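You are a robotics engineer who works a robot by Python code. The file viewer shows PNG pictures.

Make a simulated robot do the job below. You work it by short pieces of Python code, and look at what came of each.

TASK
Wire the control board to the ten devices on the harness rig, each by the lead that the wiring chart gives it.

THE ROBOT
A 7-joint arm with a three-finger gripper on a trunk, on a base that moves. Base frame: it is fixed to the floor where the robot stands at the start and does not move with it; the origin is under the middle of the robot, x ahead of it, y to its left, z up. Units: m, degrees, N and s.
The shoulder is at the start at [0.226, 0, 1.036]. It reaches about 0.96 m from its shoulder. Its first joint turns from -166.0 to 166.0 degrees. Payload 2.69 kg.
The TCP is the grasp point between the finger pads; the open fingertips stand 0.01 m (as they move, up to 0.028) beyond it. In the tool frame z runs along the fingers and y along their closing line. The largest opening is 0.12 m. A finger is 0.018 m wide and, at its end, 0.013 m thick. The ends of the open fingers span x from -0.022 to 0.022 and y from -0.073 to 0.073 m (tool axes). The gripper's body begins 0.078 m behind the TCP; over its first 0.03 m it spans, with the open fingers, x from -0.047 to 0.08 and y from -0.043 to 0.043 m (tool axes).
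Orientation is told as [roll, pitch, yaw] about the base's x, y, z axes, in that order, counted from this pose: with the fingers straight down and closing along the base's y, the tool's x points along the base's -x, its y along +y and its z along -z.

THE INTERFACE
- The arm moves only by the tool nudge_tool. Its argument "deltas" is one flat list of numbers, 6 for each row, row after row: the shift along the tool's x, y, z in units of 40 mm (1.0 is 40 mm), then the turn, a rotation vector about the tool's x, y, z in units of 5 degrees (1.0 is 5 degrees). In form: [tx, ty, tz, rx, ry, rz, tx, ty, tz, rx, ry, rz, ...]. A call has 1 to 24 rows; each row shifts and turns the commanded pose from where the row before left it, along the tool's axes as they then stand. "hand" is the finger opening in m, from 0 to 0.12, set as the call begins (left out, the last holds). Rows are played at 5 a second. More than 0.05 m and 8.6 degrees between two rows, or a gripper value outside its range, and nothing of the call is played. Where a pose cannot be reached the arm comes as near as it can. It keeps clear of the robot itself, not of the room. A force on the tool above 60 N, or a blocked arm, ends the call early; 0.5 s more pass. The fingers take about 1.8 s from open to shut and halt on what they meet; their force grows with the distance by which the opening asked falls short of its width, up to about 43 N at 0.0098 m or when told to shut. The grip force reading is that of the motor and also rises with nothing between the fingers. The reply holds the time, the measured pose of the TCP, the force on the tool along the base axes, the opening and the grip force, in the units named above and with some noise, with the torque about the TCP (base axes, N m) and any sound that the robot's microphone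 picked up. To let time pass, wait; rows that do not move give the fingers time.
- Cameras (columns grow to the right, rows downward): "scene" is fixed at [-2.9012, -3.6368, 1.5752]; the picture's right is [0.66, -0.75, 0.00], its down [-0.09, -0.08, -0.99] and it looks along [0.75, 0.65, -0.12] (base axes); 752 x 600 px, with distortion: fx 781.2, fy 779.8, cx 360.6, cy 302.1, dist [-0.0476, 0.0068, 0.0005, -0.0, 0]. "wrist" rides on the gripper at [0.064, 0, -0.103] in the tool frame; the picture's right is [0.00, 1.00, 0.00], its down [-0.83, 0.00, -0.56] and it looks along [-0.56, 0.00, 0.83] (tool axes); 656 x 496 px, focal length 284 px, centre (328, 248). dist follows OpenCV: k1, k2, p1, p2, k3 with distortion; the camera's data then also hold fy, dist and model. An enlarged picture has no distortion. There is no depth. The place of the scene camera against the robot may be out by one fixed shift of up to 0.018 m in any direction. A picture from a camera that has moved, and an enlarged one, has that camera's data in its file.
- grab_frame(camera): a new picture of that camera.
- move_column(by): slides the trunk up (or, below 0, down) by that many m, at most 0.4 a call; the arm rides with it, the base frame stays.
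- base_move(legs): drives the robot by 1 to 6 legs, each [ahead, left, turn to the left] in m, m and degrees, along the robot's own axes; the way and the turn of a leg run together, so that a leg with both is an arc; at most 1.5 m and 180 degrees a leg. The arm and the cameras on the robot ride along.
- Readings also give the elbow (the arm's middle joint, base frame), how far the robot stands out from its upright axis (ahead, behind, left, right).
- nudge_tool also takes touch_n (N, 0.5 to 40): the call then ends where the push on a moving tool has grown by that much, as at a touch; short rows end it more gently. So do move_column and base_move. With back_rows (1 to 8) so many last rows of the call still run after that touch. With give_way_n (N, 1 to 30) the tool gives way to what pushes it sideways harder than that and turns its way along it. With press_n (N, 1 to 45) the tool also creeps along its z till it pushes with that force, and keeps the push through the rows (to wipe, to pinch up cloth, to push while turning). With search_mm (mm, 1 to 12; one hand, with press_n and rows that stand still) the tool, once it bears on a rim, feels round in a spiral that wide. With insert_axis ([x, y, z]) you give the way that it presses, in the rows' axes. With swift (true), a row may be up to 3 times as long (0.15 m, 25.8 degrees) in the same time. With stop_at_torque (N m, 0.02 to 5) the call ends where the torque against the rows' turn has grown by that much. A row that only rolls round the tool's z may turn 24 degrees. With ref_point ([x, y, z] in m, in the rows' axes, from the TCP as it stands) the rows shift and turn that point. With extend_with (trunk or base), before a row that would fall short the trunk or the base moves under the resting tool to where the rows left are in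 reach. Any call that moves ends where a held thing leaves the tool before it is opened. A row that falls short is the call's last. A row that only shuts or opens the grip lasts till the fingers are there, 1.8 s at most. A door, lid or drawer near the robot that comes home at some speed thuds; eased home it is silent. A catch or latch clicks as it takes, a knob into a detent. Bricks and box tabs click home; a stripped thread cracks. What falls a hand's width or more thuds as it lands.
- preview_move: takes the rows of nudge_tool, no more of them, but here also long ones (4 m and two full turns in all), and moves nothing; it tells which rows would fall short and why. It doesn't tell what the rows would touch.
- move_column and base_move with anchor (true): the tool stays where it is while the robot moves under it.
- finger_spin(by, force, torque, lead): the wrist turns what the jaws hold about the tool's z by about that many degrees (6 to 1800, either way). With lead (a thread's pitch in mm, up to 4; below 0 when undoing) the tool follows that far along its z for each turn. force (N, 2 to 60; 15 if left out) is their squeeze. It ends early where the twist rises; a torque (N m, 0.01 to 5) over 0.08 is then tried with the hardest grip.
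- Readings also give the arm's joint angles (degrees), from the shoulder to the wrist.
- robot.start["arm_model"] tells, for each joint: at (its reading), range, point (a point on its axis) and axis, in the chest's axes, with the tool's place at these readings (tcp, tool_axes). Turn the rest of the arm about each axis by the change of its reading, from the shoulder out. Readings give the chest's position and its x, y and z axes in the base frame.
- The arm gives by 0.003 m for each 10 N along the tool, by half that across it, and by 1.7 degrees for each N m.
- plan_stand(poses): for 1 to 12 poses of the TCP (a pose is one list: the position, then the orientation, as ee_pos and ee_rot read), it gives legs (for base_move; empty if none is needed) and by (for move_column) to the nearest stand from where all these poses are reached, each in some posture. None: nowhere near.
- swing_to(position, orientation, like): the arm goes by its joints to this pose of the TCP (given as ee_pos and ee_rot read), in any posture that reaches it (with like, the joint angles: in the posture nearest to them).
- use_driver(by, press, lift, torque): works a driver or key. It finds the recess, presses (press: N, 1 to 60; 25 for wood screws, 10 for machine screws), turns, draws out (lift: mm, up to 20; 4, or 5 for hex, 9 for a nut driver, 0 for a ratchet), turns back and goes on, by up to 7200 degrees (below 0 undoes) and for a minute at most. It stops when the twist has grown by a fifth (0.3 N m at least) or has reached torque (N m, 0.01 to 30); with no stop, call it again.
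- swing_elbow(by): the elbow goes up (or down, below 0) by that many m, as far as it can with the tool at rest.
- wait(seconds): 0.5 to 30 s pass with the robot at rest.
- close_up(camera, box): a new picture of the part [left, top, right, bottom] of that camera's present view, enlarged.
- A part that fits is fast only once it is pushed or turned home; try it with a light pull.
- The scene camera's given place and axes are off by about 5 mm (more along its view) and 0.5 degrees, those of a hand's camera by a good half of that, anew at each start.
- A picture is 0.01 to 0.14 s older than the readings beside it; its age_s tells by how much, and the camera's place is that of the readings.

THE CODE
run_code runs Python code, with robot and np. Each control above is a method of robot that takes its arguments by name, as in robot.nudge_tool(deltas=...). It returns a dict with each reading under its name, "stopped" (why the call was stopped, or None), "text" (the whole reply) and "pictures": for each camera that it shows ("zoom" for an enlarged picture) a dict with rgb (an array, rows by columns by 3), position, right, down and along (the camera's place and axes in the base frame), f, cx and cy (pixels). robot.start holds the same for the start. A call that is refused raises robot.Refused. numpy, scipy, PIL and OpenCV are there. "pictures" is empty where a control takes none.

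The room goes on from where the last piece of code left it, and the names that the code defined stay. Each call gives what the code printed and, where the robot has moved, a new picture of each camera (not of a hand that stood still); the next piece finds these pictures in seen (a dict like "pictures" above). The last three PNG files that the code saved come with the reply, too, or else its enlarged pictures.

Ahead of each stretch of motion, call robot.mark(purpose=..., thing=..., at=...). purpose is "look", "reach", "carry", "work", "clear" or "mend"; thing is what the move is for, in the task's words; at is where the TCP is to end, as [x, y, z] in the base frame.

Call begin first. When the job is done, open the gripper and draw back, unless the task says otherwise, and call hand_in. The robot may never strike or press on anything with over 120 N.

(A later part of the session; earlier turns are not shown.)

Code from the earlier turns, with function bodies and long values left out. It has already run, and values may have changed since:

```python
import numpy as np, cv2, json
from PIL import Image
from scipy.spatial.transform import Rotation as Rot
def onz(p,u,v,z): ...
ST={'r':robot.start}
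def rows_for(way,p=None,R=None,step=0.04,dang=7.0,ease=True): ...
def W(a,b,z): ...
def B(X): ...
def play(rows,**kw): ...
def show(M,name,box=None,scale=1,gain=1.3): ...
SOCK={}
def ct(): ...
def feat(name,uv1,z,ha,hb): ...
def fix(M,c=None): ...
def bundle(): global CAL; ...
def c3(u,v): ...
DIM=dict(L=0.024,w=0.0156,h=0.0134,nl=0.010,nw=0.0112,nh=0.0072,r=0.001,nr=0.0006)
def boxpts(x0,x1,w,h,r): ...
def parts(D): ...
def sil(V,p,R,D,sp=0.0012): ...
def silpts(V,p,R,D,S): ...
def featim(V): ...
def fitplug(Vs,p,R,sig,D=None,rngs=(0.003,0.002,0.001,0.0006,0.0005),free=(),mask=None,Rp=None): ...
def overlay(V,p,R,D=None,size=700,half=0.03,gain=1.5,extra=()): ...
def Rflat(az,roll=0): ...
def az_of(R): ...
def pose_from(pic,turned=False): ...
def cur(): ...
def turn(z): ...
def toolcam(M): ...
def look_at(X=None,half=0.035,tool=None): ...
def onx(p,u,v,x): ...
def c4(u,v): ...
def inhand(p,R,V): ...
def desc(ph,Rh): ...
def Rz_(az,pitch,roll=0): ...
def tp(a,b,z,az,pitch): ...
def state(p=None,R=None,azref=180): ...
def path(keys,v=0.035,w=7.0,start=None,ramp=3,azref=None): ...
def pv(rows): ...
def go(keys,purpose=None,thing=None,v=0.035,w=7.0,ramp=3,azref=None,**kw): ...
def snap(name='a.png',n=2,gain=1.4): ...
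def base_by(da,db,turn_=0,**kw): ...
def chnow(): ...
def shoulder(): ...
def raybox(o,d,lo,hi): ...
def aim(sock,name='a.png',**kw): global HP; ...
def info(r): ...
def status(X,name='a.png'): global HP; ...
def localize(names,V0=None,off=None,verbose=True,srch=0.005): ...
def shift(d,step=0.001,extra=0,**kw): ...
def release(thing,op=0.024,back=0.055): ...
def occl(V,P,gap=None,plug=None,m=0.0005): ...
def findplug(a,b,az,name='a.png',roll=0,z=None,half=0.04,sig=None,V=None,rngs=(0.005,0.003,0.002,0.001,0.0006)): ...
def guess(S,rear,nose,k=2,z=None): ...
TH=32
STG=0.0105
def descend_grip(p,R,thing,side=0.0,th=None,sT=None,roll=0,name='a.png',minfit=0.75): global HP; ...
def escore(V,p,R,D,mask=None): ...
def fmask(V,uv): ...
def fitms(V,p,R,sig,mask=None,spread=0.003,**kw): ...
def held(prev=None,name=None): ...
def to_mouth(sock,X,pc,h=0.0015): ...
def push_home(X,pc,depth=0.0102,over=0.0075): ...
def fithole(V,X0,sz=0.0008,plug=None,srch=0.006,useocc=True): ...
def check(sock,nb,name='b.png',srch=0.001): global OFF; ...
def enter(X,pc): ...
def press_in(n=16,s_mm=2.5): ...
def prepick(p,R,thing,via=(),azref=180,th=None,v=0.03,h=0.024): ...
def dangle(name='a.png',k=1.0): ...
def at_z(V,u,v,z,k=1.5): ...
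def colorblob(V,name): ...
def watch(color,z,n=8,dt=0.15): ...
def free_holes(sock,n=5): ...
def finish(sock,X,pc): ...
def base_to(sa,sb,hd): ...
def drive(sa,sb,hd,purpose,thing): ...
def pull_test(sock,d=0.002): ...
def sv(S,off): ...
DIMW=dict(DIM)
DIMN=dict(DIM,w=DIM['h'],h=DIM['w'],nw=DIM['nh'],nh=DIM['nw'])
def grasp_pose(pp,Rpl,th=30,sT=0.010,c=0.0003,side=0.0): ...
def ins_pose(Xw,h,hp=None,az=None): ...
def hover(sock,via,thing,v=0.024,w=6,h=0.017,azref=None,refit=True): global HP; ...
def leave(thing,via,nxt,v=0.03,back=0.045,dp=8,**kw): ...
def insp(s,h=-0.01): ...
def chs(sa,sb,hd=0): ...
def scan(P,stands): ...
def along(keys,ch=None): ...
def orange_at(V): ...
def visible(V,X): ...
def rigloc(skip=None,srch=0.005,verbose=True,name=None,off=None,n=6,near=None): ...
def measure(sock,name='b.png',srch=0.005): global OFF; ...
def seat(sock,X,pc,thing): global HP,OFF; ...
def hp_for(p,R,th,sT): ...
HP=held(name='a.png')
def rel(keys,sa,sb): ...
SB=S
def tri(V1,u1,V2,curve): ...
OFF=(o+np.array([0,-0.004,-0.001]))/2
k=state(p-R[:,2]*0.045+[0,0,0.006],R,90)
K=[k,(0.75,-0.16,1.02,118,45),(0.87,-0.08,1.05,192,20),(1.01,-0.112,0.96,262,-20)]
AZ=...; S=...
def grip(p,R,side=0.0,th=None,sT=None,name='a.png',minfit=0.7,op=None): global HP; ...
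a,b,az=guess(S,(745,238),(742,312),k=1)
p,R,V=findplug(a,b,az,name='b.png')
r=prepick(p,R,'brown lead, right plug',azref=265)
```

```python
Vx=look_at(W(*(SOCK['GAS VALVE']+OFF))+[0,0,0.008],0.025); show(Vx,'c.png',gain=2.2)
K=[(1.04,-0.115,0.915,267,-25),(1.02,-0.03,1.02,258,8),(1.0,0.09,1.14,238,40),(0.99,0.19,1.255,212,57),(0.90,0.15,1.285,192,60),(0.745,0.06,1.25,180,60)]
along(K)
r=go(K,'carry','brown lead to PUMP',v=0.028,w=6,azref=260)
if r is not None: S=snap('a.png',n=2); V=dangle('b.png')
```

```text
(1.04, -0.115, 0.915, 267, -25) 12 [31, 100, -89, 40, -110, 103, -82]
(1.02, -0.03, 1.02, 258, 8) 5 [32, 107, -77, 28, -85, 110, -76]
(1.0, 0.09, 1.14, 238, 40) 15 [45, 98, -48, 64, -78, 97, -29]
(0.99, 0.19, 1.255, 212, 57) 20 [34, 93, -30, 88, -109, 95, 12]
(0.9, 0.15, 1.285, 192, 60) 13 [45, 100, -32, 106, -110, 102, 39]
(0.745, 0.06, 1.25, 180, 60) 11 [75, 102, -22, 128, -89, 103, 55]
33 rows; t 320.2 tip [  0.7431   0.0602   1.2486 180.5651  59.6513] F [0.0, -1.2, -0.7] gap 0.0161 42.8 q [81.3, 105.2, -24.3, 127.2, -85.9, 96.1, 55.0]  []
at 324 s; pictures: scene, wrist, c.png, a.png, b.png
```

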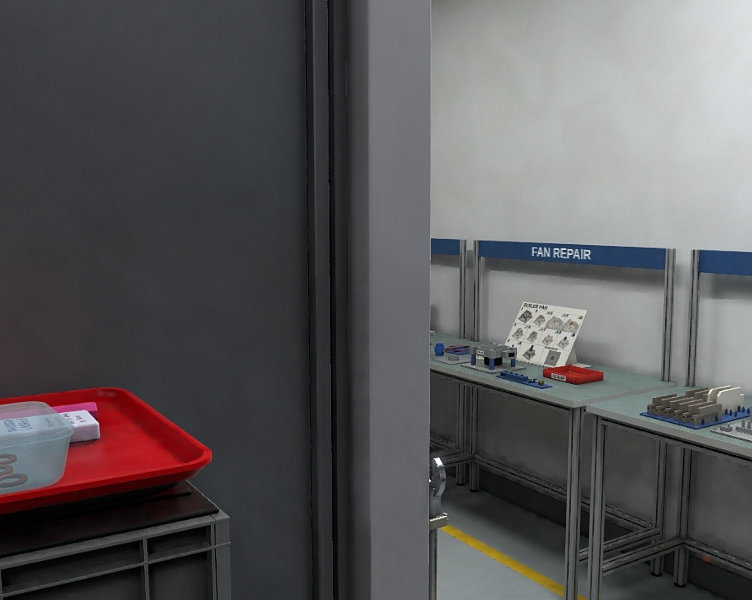

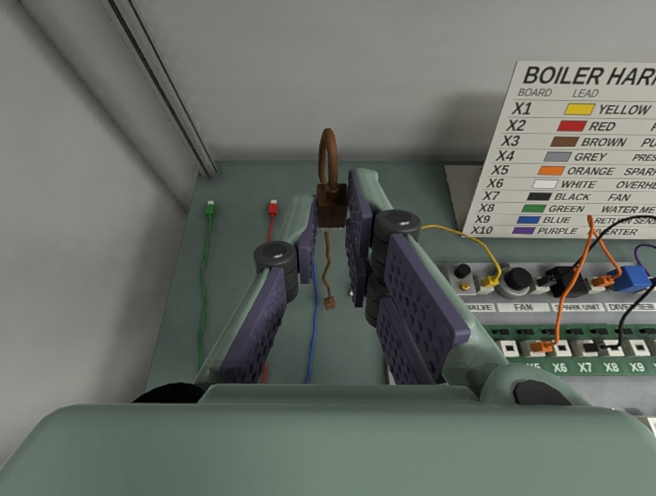

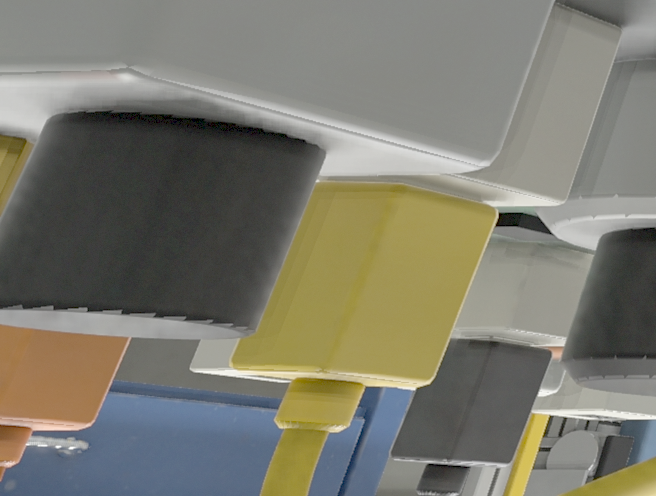

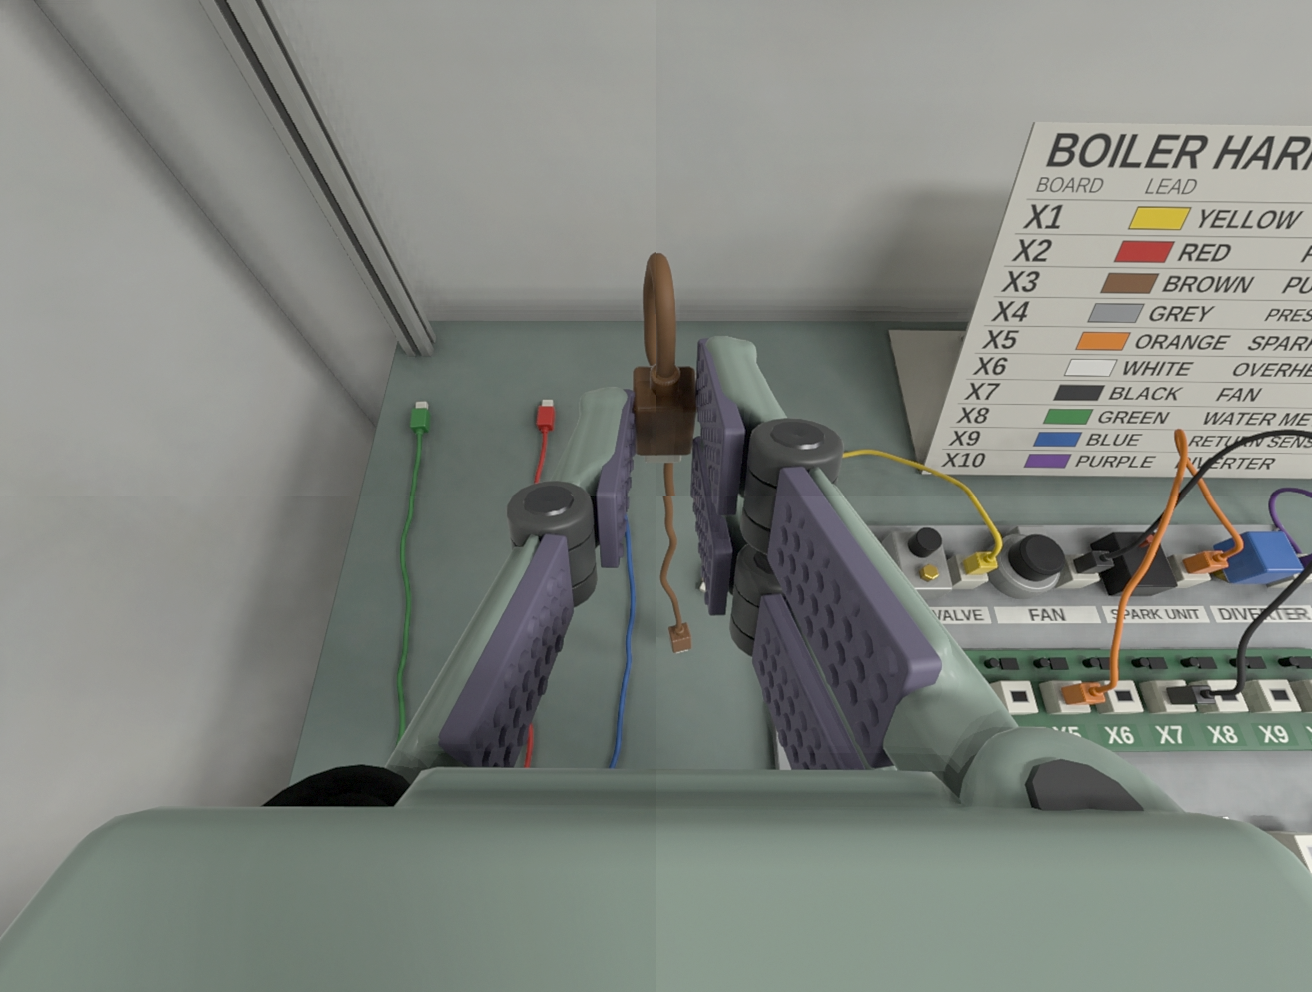

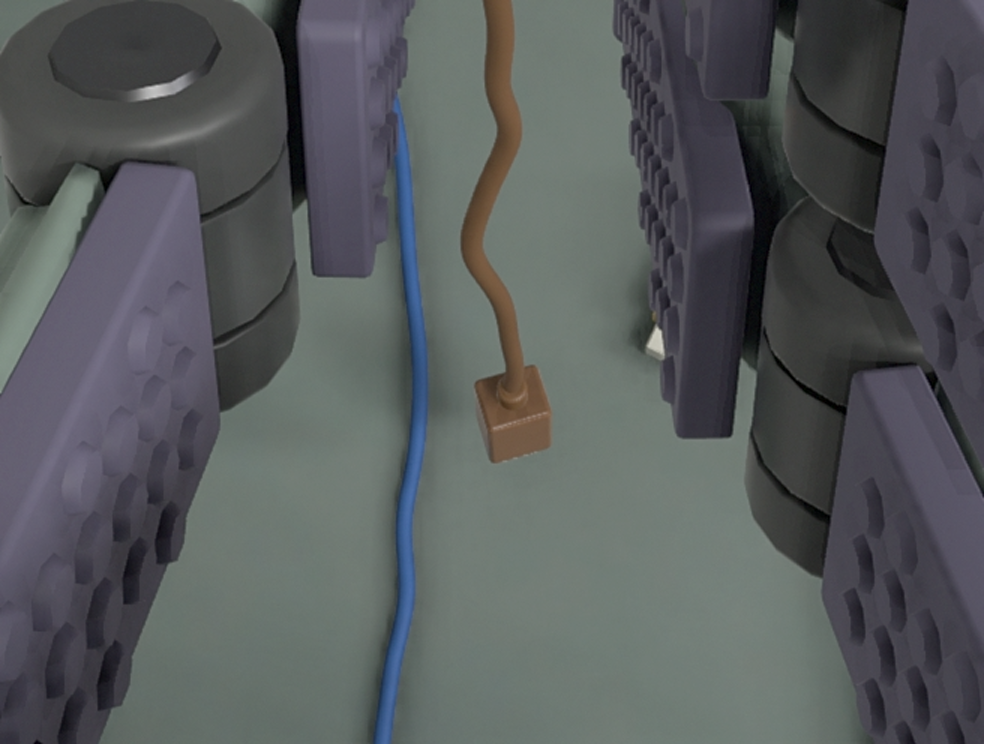

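```python
print('plug',at_z(V,515,440,0.90),'blue',at_z(V,418,400,0.863),at_z(V,405,550,0.863),'yellow nose',at_z(V,655,345,0.867))
im=Image.fromarray(np.clip(Vx['rgb'][130:260,290:590].astype(float)*2.2,0,255).astype(np.uint8)).resize((1200,520),Image.BICUBIC); im.save('a.png')
d=Vx['position']-W(*SOCK['GAS VALVE']); print('elev',np.degrees(np.arctan2(d[2],np.linalg.norm(d[:2]))),np.linalg.norm(d))
im=Image.fromarray(np.clip(Vx['rgb'][290:420,420:600].astype(float)*2.2,0,255).astype(np.uint8)).resize((900,650),Image.BICUBIC); im.save('b.png')
```

```text
plug [0.7816 0.0543 0.9   ] blue [0.8016 0.0797 0.863 ] [0.7618 0.0822 0.863 ] yellow nose [0.8163 0.0156 0.867 ]
elev 8.971758914910366 0.3084921484392782
at 324 s; pictures: a.png, b.png
```

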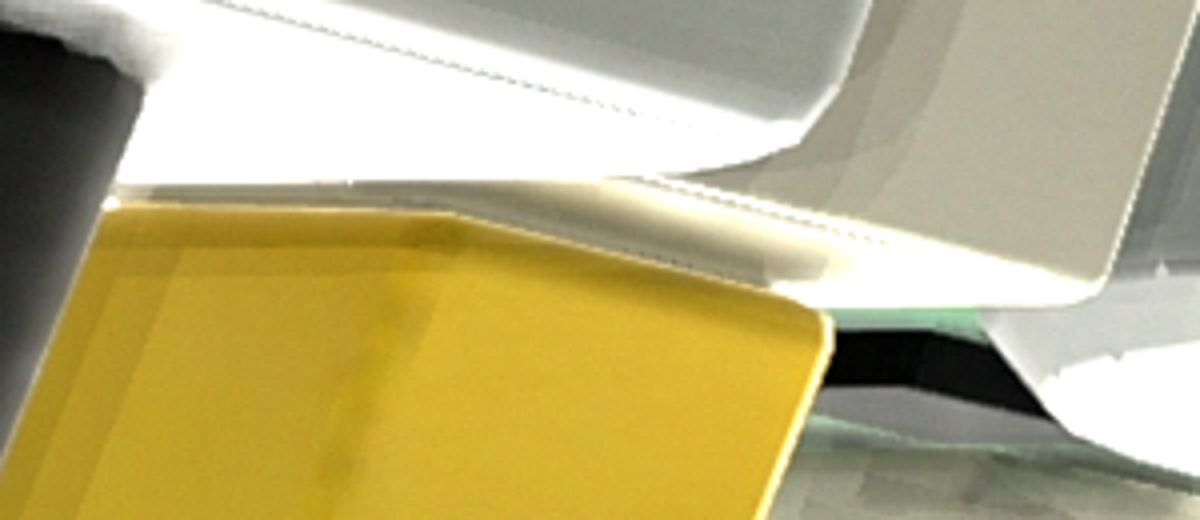

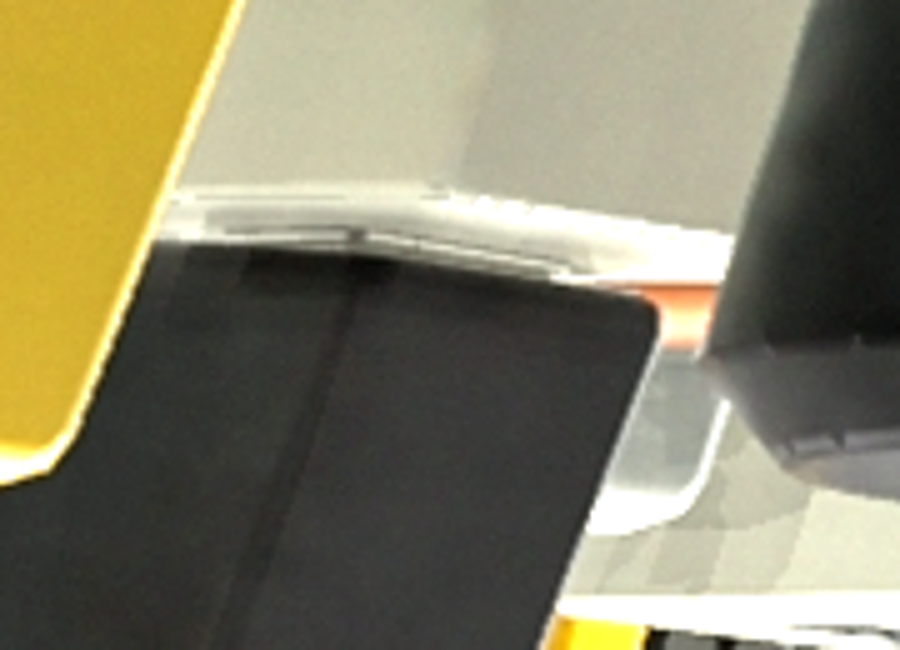

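```python
K=[(0.757,0.058,1.215,180,59),(0.81,0.056,1.145,180,58),(0.875,0.025,1.08,180,58),(0.893,-0.05,1.03,180,58),(0.855,-0.108,0.99,181,58)]
OFF=np.array([-0.001,-0.002,-0.001])
r=hover('PUMP',K,'brown lead to PUMP',v=0.02,h=0.02)
if r is not None:
    S=snap('a.png',n=2)
    X,pc=measure('PUMP')
```

```text
in hand {'pos': [9.9, -0.3, 29.0], 'theta': np.float64(30.1), 'yaw': np.float64(0.2), 'roll': np.float64(0.9)} 0.92 0.83
26 rows; t 331.2 tip [  0.8174  -0.1176   0.9433 180.2885  59.9476] F [0.9, -0.7, 0.4] gap 0.0161 42.8 q [108.6, 62.8, -69.6, 136.6, -116.0, 66.2, 19.6]  []
too few ['GAS VALVE']
in hand {'pos': [10.1, -0.3, 28.7], 'theta': np.float64(30.3), 'yaw': np.float64(0.5), 'roll': np.float64(0.8)} 0.94 | hole [ 0.8247 -0.1203  0.8981] vs map [ 0.8 -2.9 -2.9] fit 0.85 | nose-hole mm [-1.5  3.  20.2] axis [ 0.004 -0.004 -1.   ]
at 331 s; pictures: scene, wrist, a.png, b.png
```

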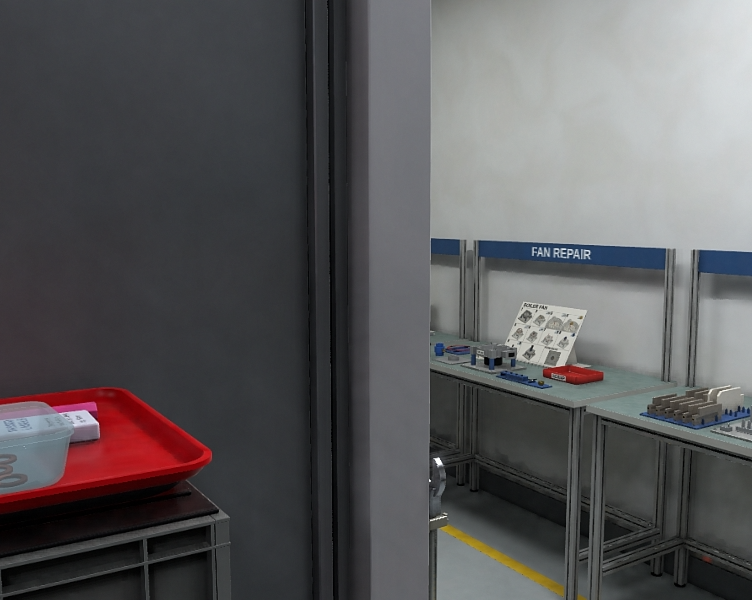

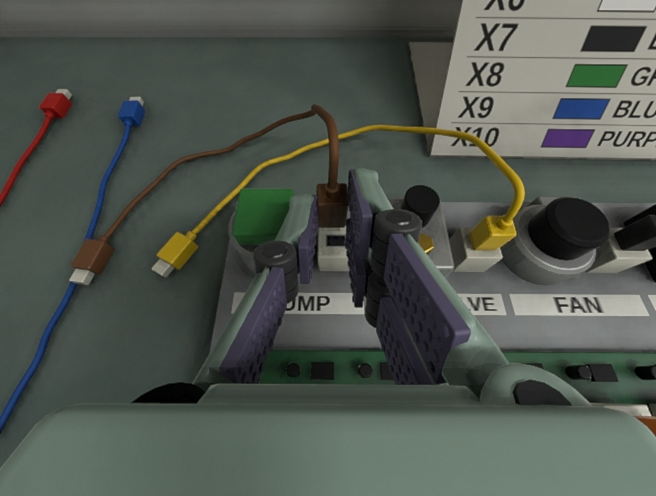

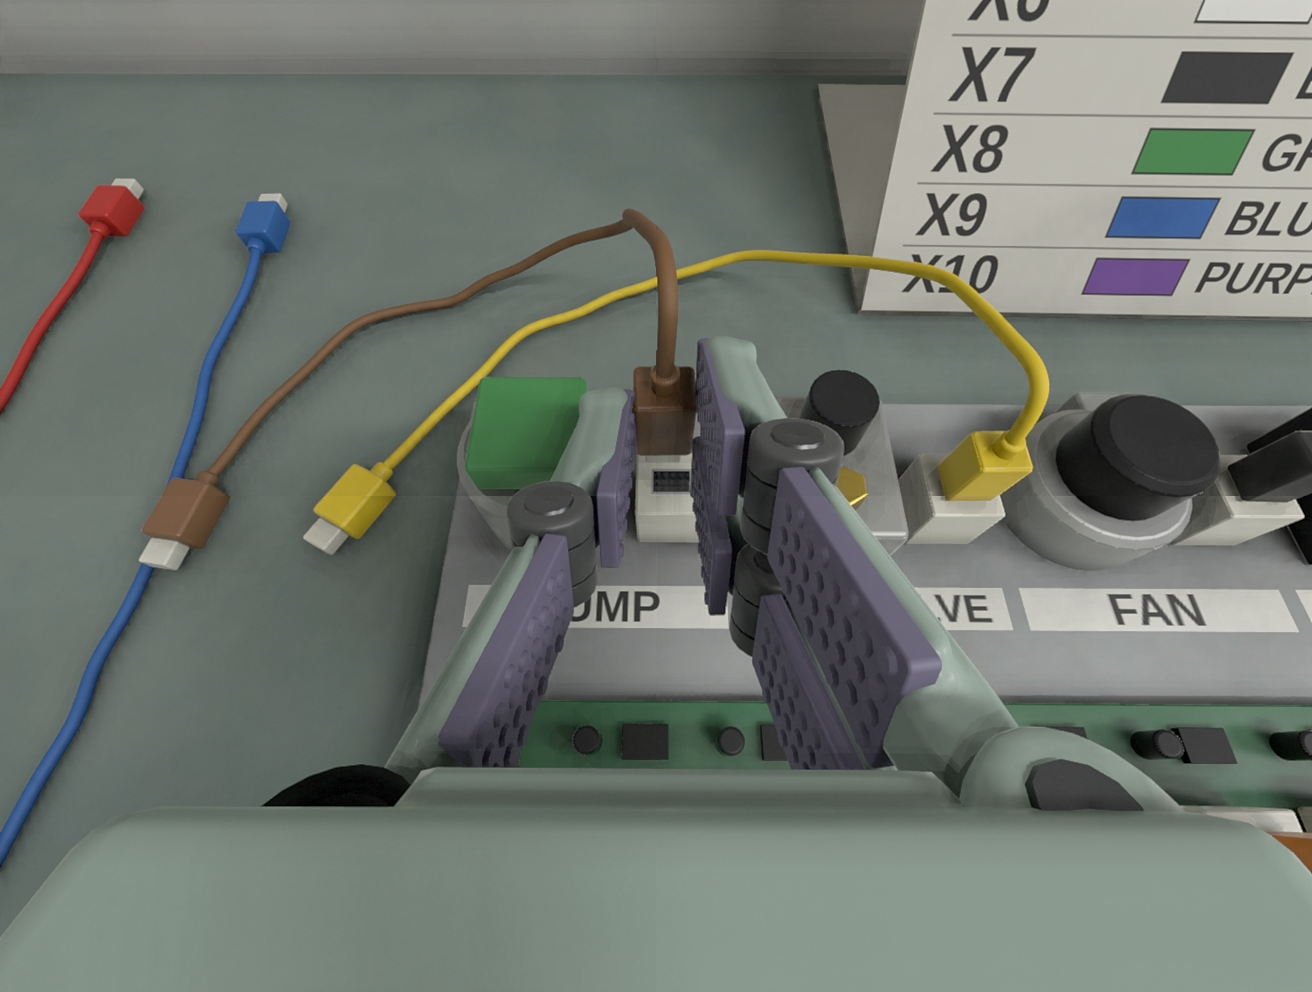

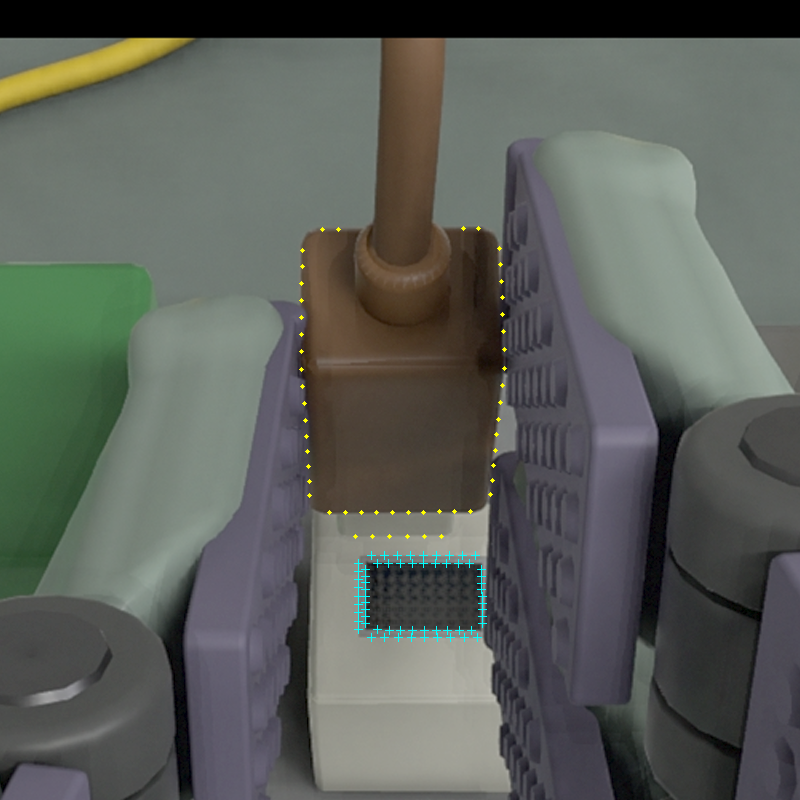

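```python
for z in (0.915,0.925,0.935):
    print(z,'far right corner',B(onz(S,586,380,z)).round(4),'near left',B(onz(S,468,468,z)).round(4),'far left',B(onz(S,481,379,z)).round(4))
print(tri(S,(481,379),SB,[(418,655),(440,640),(462,627)]))
print(B(X))
```

```text
0.915 far right corner [ 0.8531 -0.0915  0.915 ] near left [ 0.8193 -0.058   0.915 ] far left [ 0.8529 -0.0568  0.915 ]
0.925 far right corner [ 0.8454 -0.0931  0.925 ] near left [ 0.8138 -0.0619  0.925 ] far left [ 0.8452 -0.0607  0.925 ]
0.935 far right corner [ 0.8376 -0.0948  0.935 ] near left [ 0.8082 -0.0657  0.935 ] far left [ 0.8374 -0.0647  0.935 ]
(array([ 0.844, -0.061,  0.927]), np.float64(0.0))
[ 0.82470591 -0.12033482  0.89808837]
at 331 s; pictures: none, as the robot has not moved
```

```python
OFF=B(X)-SOCK['PUMP']
print(seat('PUMP',X,pc,'brown lead into PUMP'))
```

```text
too few ['GAS VALVE']
in hand {'pos': [10.0, -0.3, 28.9], 'theta': np.float64(29.9), 'yaw': np.float64(0.2), 'roll': np.float64(1.1)} 0.92 | hole [ 0.8243 -0.119   0.9017] vs map [ 0.4 -1.6  0.7] fit 0.5 | nose-hole mm [ 0.2 -1.4  5. ] axis [-0.006 -0.003 -1.   ]
mouth F [-0.5, -0.1, -0.7] 
({'time_s': 338.0, 'wrist_force': [-1.4, 2.2, 3.3], 'mean force': [-1.17, 0.18, 8.11], 'moment': [0.07, 0.03, 0.03], 'finger_gap': 0.0161, 'grip_force': 42.9, 'stopped': 'stopped in row 3: it sank and bears again, or is held from two sides; the commanded pose is now the measured one'}, ['the tool went since the first touch: [-0.0024, 0.0008, -0.0101]', 'heard: snap', 'stopped in row 3: it sank and bears again, or is held from two sides; the commanded pose is now the measured one']) moved [ -3.   -0.9 -12.3]
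pull: force [-2.02, 1.61, -6.2] gap 0.0161 []
SEATED PUMP
True
at 339 s; pictures: scene, wrist, b.png, c.png
```

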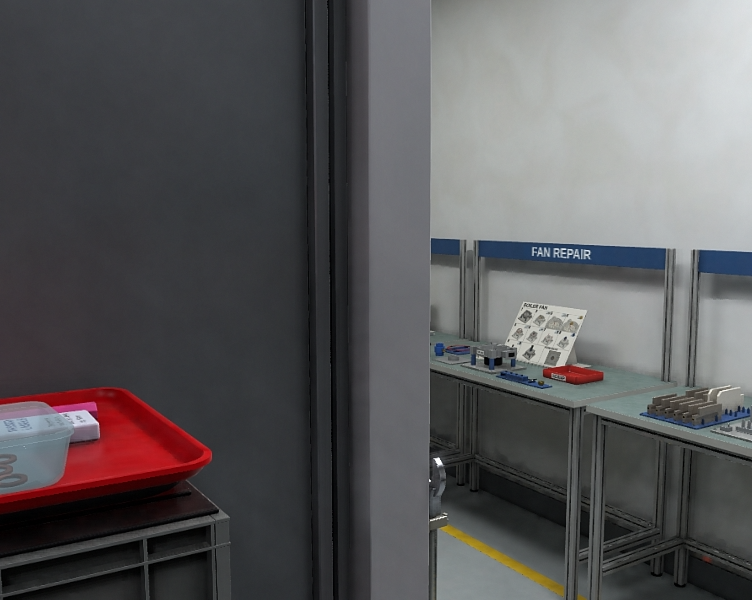

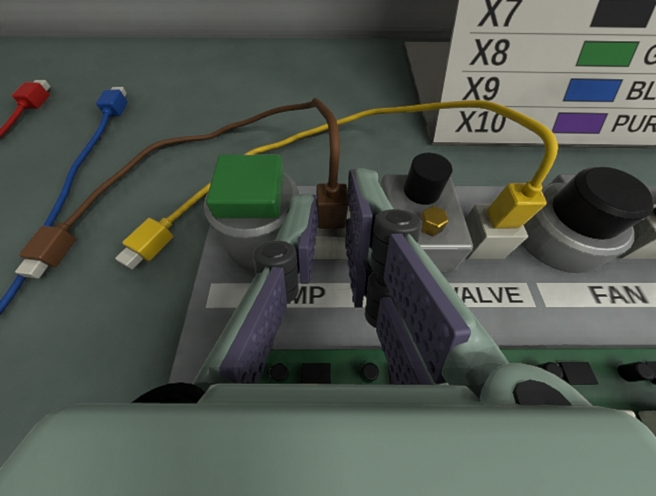

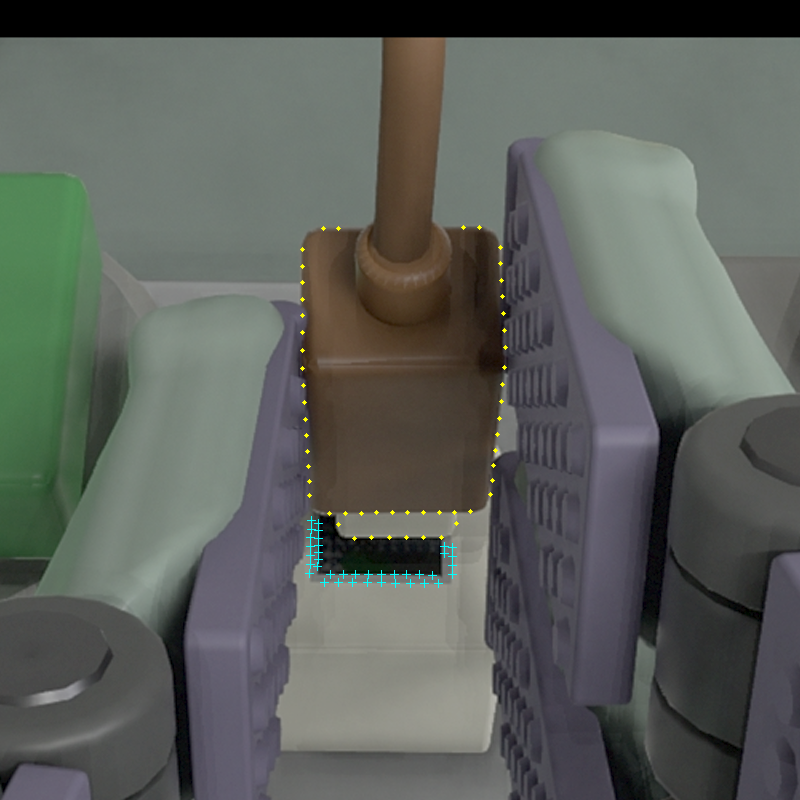

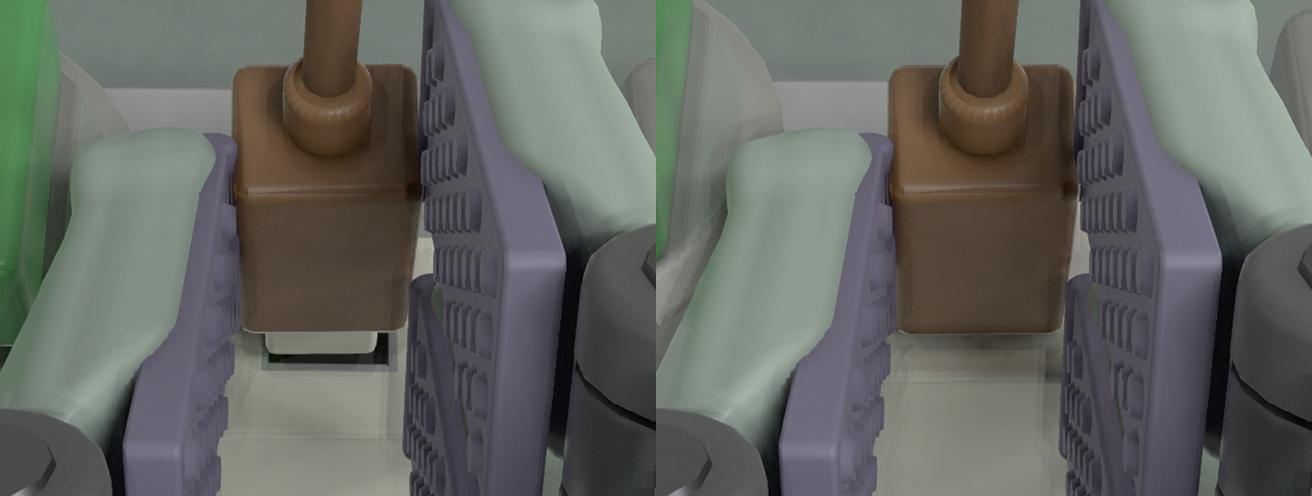

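```python
def leave(thing,via,nxt,v=0.03,back=0.045,dp=8,op=0.024,**kw):
    p,R=cur(); k=state(p-R[:,2]*back+[0,0,0.006],R,AZ); k[4]-=dp
    t=pv(path([k]+list(via),v,azref=AZ)[0])
    if not t.startswith('every'): print('NOT RUN',t); return None
    release(thing,op=op)
    return go([k]+list(via),'reach',nxt,v=v,azref=AZ,**kw)
def prepick(p,R,thing,via=(),azref=180,th=None,v=0.03,h=0.024,**kw):
    g,Rg=grasp_pose(p,R,th=th or TH,sT=STG); k=state(g,Rg,azref)
    keys=[list(x) for x in via]+[(k[0],k[1],k[2]+h,k[3],k[4])]
    rows,poses=path(keys,v); t=pv(np.vstack([rows,rows_for([(g,Rg)],*poses[-1])]))
    if not t.startswith('every'): print('NOT RUN',t); return None
    robot.mark(purpose='reach',thing=thing,at=g.round(4).tolist())
    return go(keys,v=v,**kw)
def anyroll(a,b,az,name='b.png',z=0.868,rolls=(0,30,-30,60,-60,90),half=0.035):
    V=look_at(W(a,b,z)+Rflat(az)[:,0]*0.015,half); out=[]; D0=dict(DIM); DIM.update(DIMW)
    for roll in rolls:
        try: p,R,D,inf=fitms(V,W(a,b,z),Rflat(az,roll),[.005,.005,.004,.3,.1,.2],spread=0.004,mask=fmask)
        except Exception as e: continue
        out.append((inf['score']+inf['inl'],p,R,inf))
    out.sort(key=lambda x:-x[0]); _,p,R,inf=out[0]
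    print('plug',B(p).round(4),'az',az_of(R).round(1),'slope',np.degrees(np.arcsin(R[2,0])).round(1),'roll',np.degrees(np.arctan2(R[2,1],R[2,2])).round(1),round(inf['inl'],2),round(inf['score'],2))
    Image.fromarray(overlay(V,p,R,size=600)).save(name); DIM.update(D0); return p,R,V
a,b,az=guess(S,(203,492),(158,558),k=1,z=0.871); print(a,b,az)
r=leave('brown lead',[(0.775,-0.05,1.0,176,28),(0.80,0.07,0.975,168,-14)],'brown lead, second plug',op=0.0205)
if r is not None:
    S=snap('a.png',n=2); p,R,V=anyroll(a,b,az,z=0.871)
```

```text
0.8311904265549287 0.05886345478086938 166.71133493067816
14 rows; t 344.3 tip [  0.8012   0.0691   0.9768 167.7714 -14.0699] F [-0.7, -0.2, -0.2] gap 0.0208 0.1 q [58.2, 108.2, -78.1, 94.5, -58.9, 108.2, 55.8]  []
plug [0.835  0.0577 0.8693] az 173.2 slope 1.5 roll 2.2 1.0 0.18
at 344 s; pictures: scene, wrist, a.png, b.png
```

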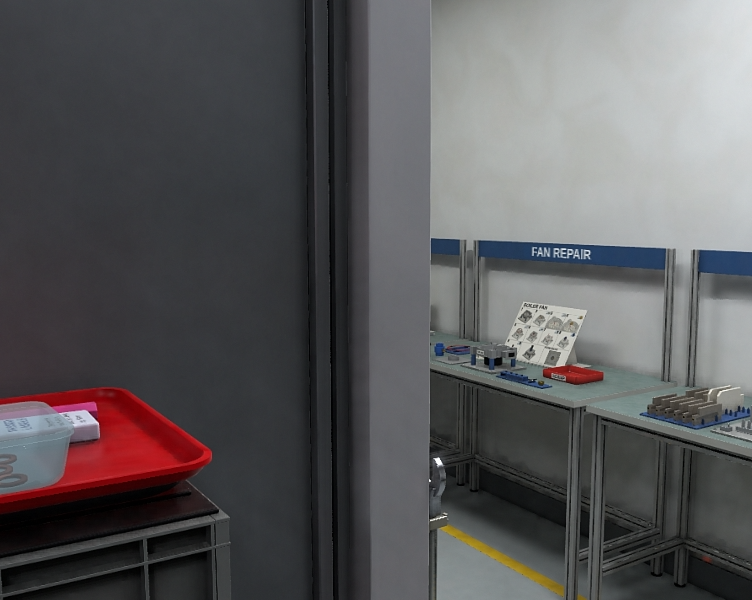

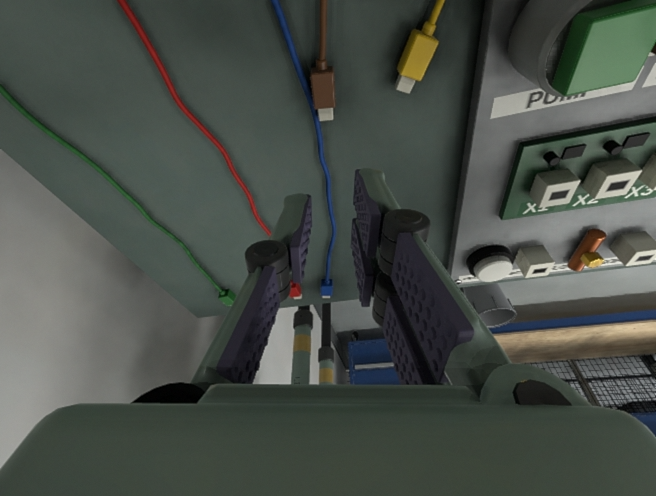

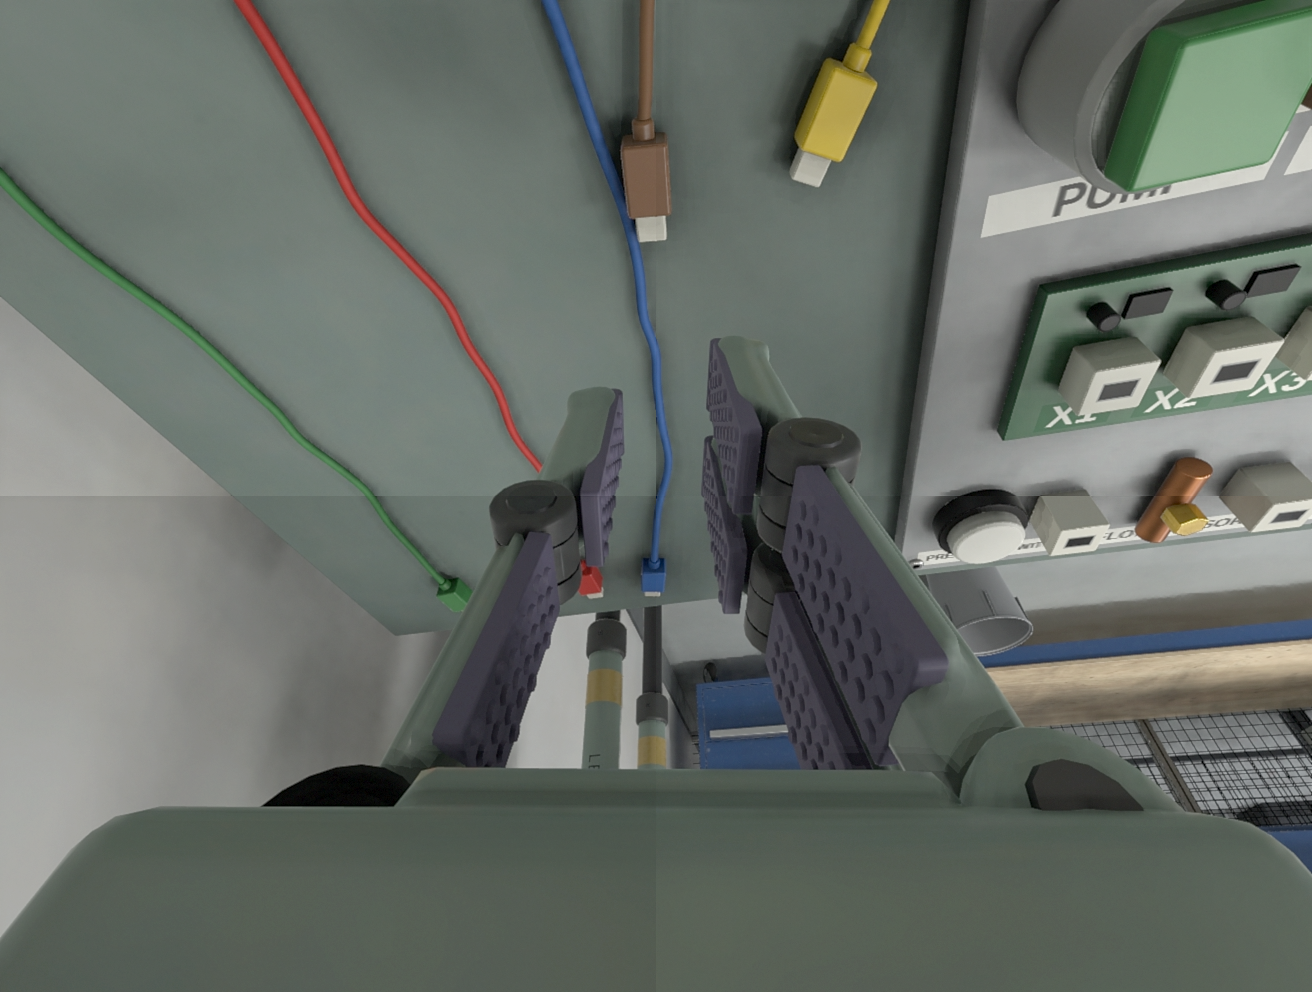

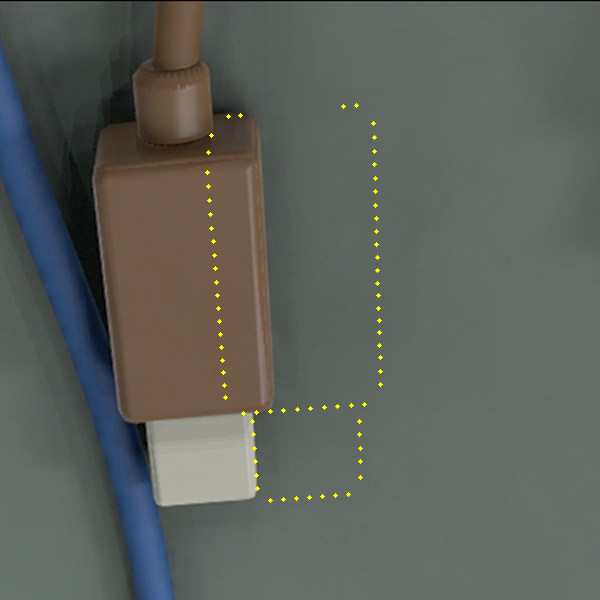

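```python
a,b,az=guess(S,(644,143),(652,235),k=1)
p,R,V=anyroll(a,b,az,z=0.867,rolls=(0,20,-20))
if abs(R[2,1])<0.2:
    R=Rflat(az_of(R))
    r=prepick(p,R,'brown lead, second plug',hand=0.0245)
    if r is not None: print(grip(p,R))
```

```text
plug [0.8366 0.0685 0.8701] az 172.9 slope -0.7 roll 1.1 1.0 0.96
5 rows; t 346.4 tip [  0.8274   0.0705   0.8976 173.1287 -31.9127] F [-0.3, -1.4, 0.5] gap 0.0246 0.0 q [44.9, 106.8, -99.2, 76.2, -51.6, 110.8, 39.6]  []
to go [  0.8   0.  -24.8] turn 0.3 fit 1.0 0.9 plug [0.8391 0.0692 0.8687] up [-0. -0.  1.]
 F [-0.52, -0.26, 2.58]
left: along 1.3 across 0.4 z 2.8 0.83 0.6 {'pos': [8.9, -0.0, 25.0], 'theta': np.float64(29.2), 'yaw': np.float64(-3.8), 'roll': np.float64(-0.5)}
deeper [1.58, 0.08, 2.42] {'pos': [8.5, -0.1, 27.2], 'theta': np.float64(27.5), 'yaw': np.float64(-5.0), 'roll': np.float64(-0.9)}
({'time_s': 350.1, 'wrist_force': [-0.5, -0.8, 2.5], 'mean force': [0.08, -0.63, 1.83], 'moment': [0.0, 0.04, 0.02], 'finger_gap': 0.0143, 'grip_force': 38.4}, [])
in hand {'pos': [7.9, -1.1, 27.2], 'theta': np.float64(26.4), 'yaw': np.float64(-0.7), 'roll': np.float64(-1.1)} 0.91 0.57
False
at 350 s; pictures: scene, wrist, b.png, a.png
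```

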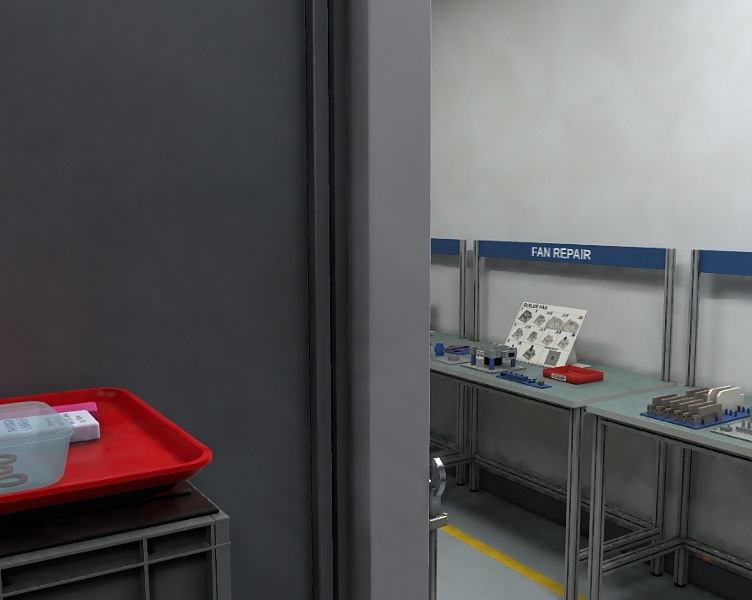

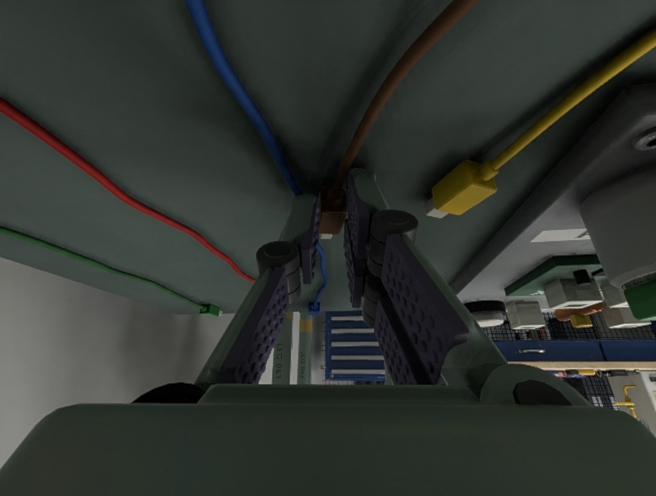

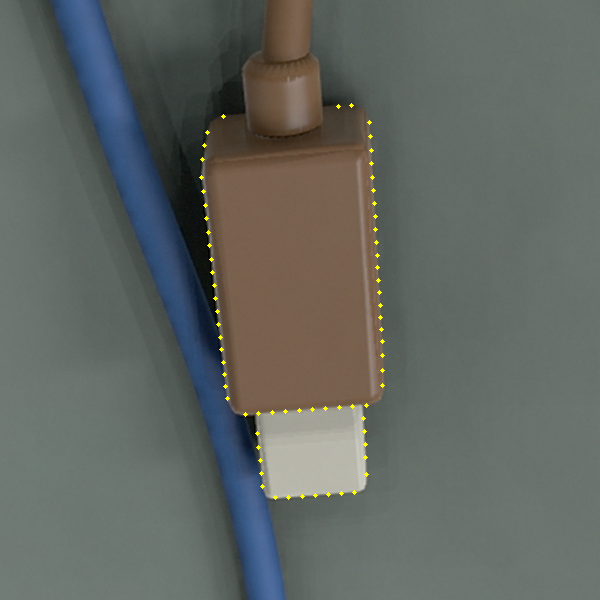

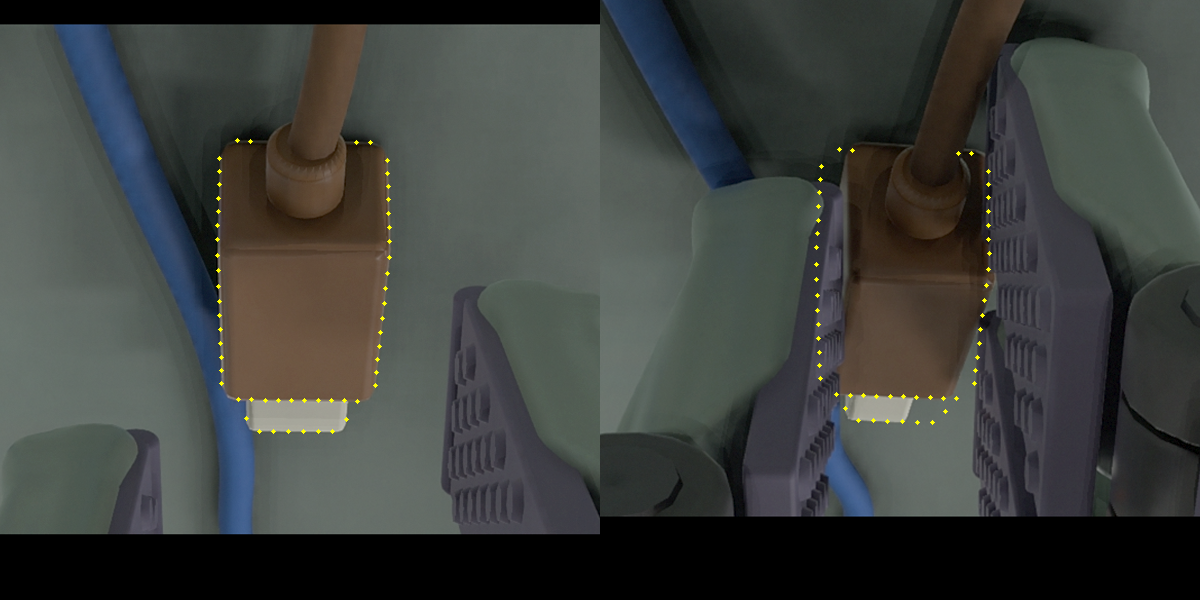

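```python
V=look_at(tool=[0.004,0,0.028],half=0.026); pc,Rc=V['pose']
DIM.update(DIMN)
best_=None
for yaw in (-5,-10,0):
    R0_=Rflat(173+yaw); p_,R_,D,inf=fitms(V,pc+Rc@np.array([0.008,0,0.029]),R0_,[.003,.002,.003,.15,.1,.15],spread=0.002,mask=fmask); print(desc(*inhand(p_,R_,V)),round(inf['inl'],2),round(inf['score'],2))
    if best_ is None or inf['score']>best_[2]: best_=(p_,R_,inf['score'])
p2,R2,V2=ST['p2']
Image.fromarray(np.hstack([overlay(V2,p2,R2,size=700,gain=2),overlay(V,*best_[:2],size=700,gain=2)])).save('b.png')
S=snap('a.png',n=2,gain=2.2)
```

```text
{'pos': [7.1, 0.5, 27.6], 'theta': np.float64(31.6), 'yaw': np.float64(-7.4), 'roll': np.float64(1.5)} 0.86 0.77
{'pos': [7.1, 0.5, 27.6], 'theta': np.float64(31.5), 'yaw': np.float64(-7.5), 'roll': np.float64(1.6)} 0.86 0.77
{'pos': [6.9, 0.4, 27.9], 'theta': np.float64(31.6), 'yaw': np.float64(-6.8), 'roll': np.float64(1.2)} 0.97 0.72
at 350 s; pictures: b.png, a.png
```

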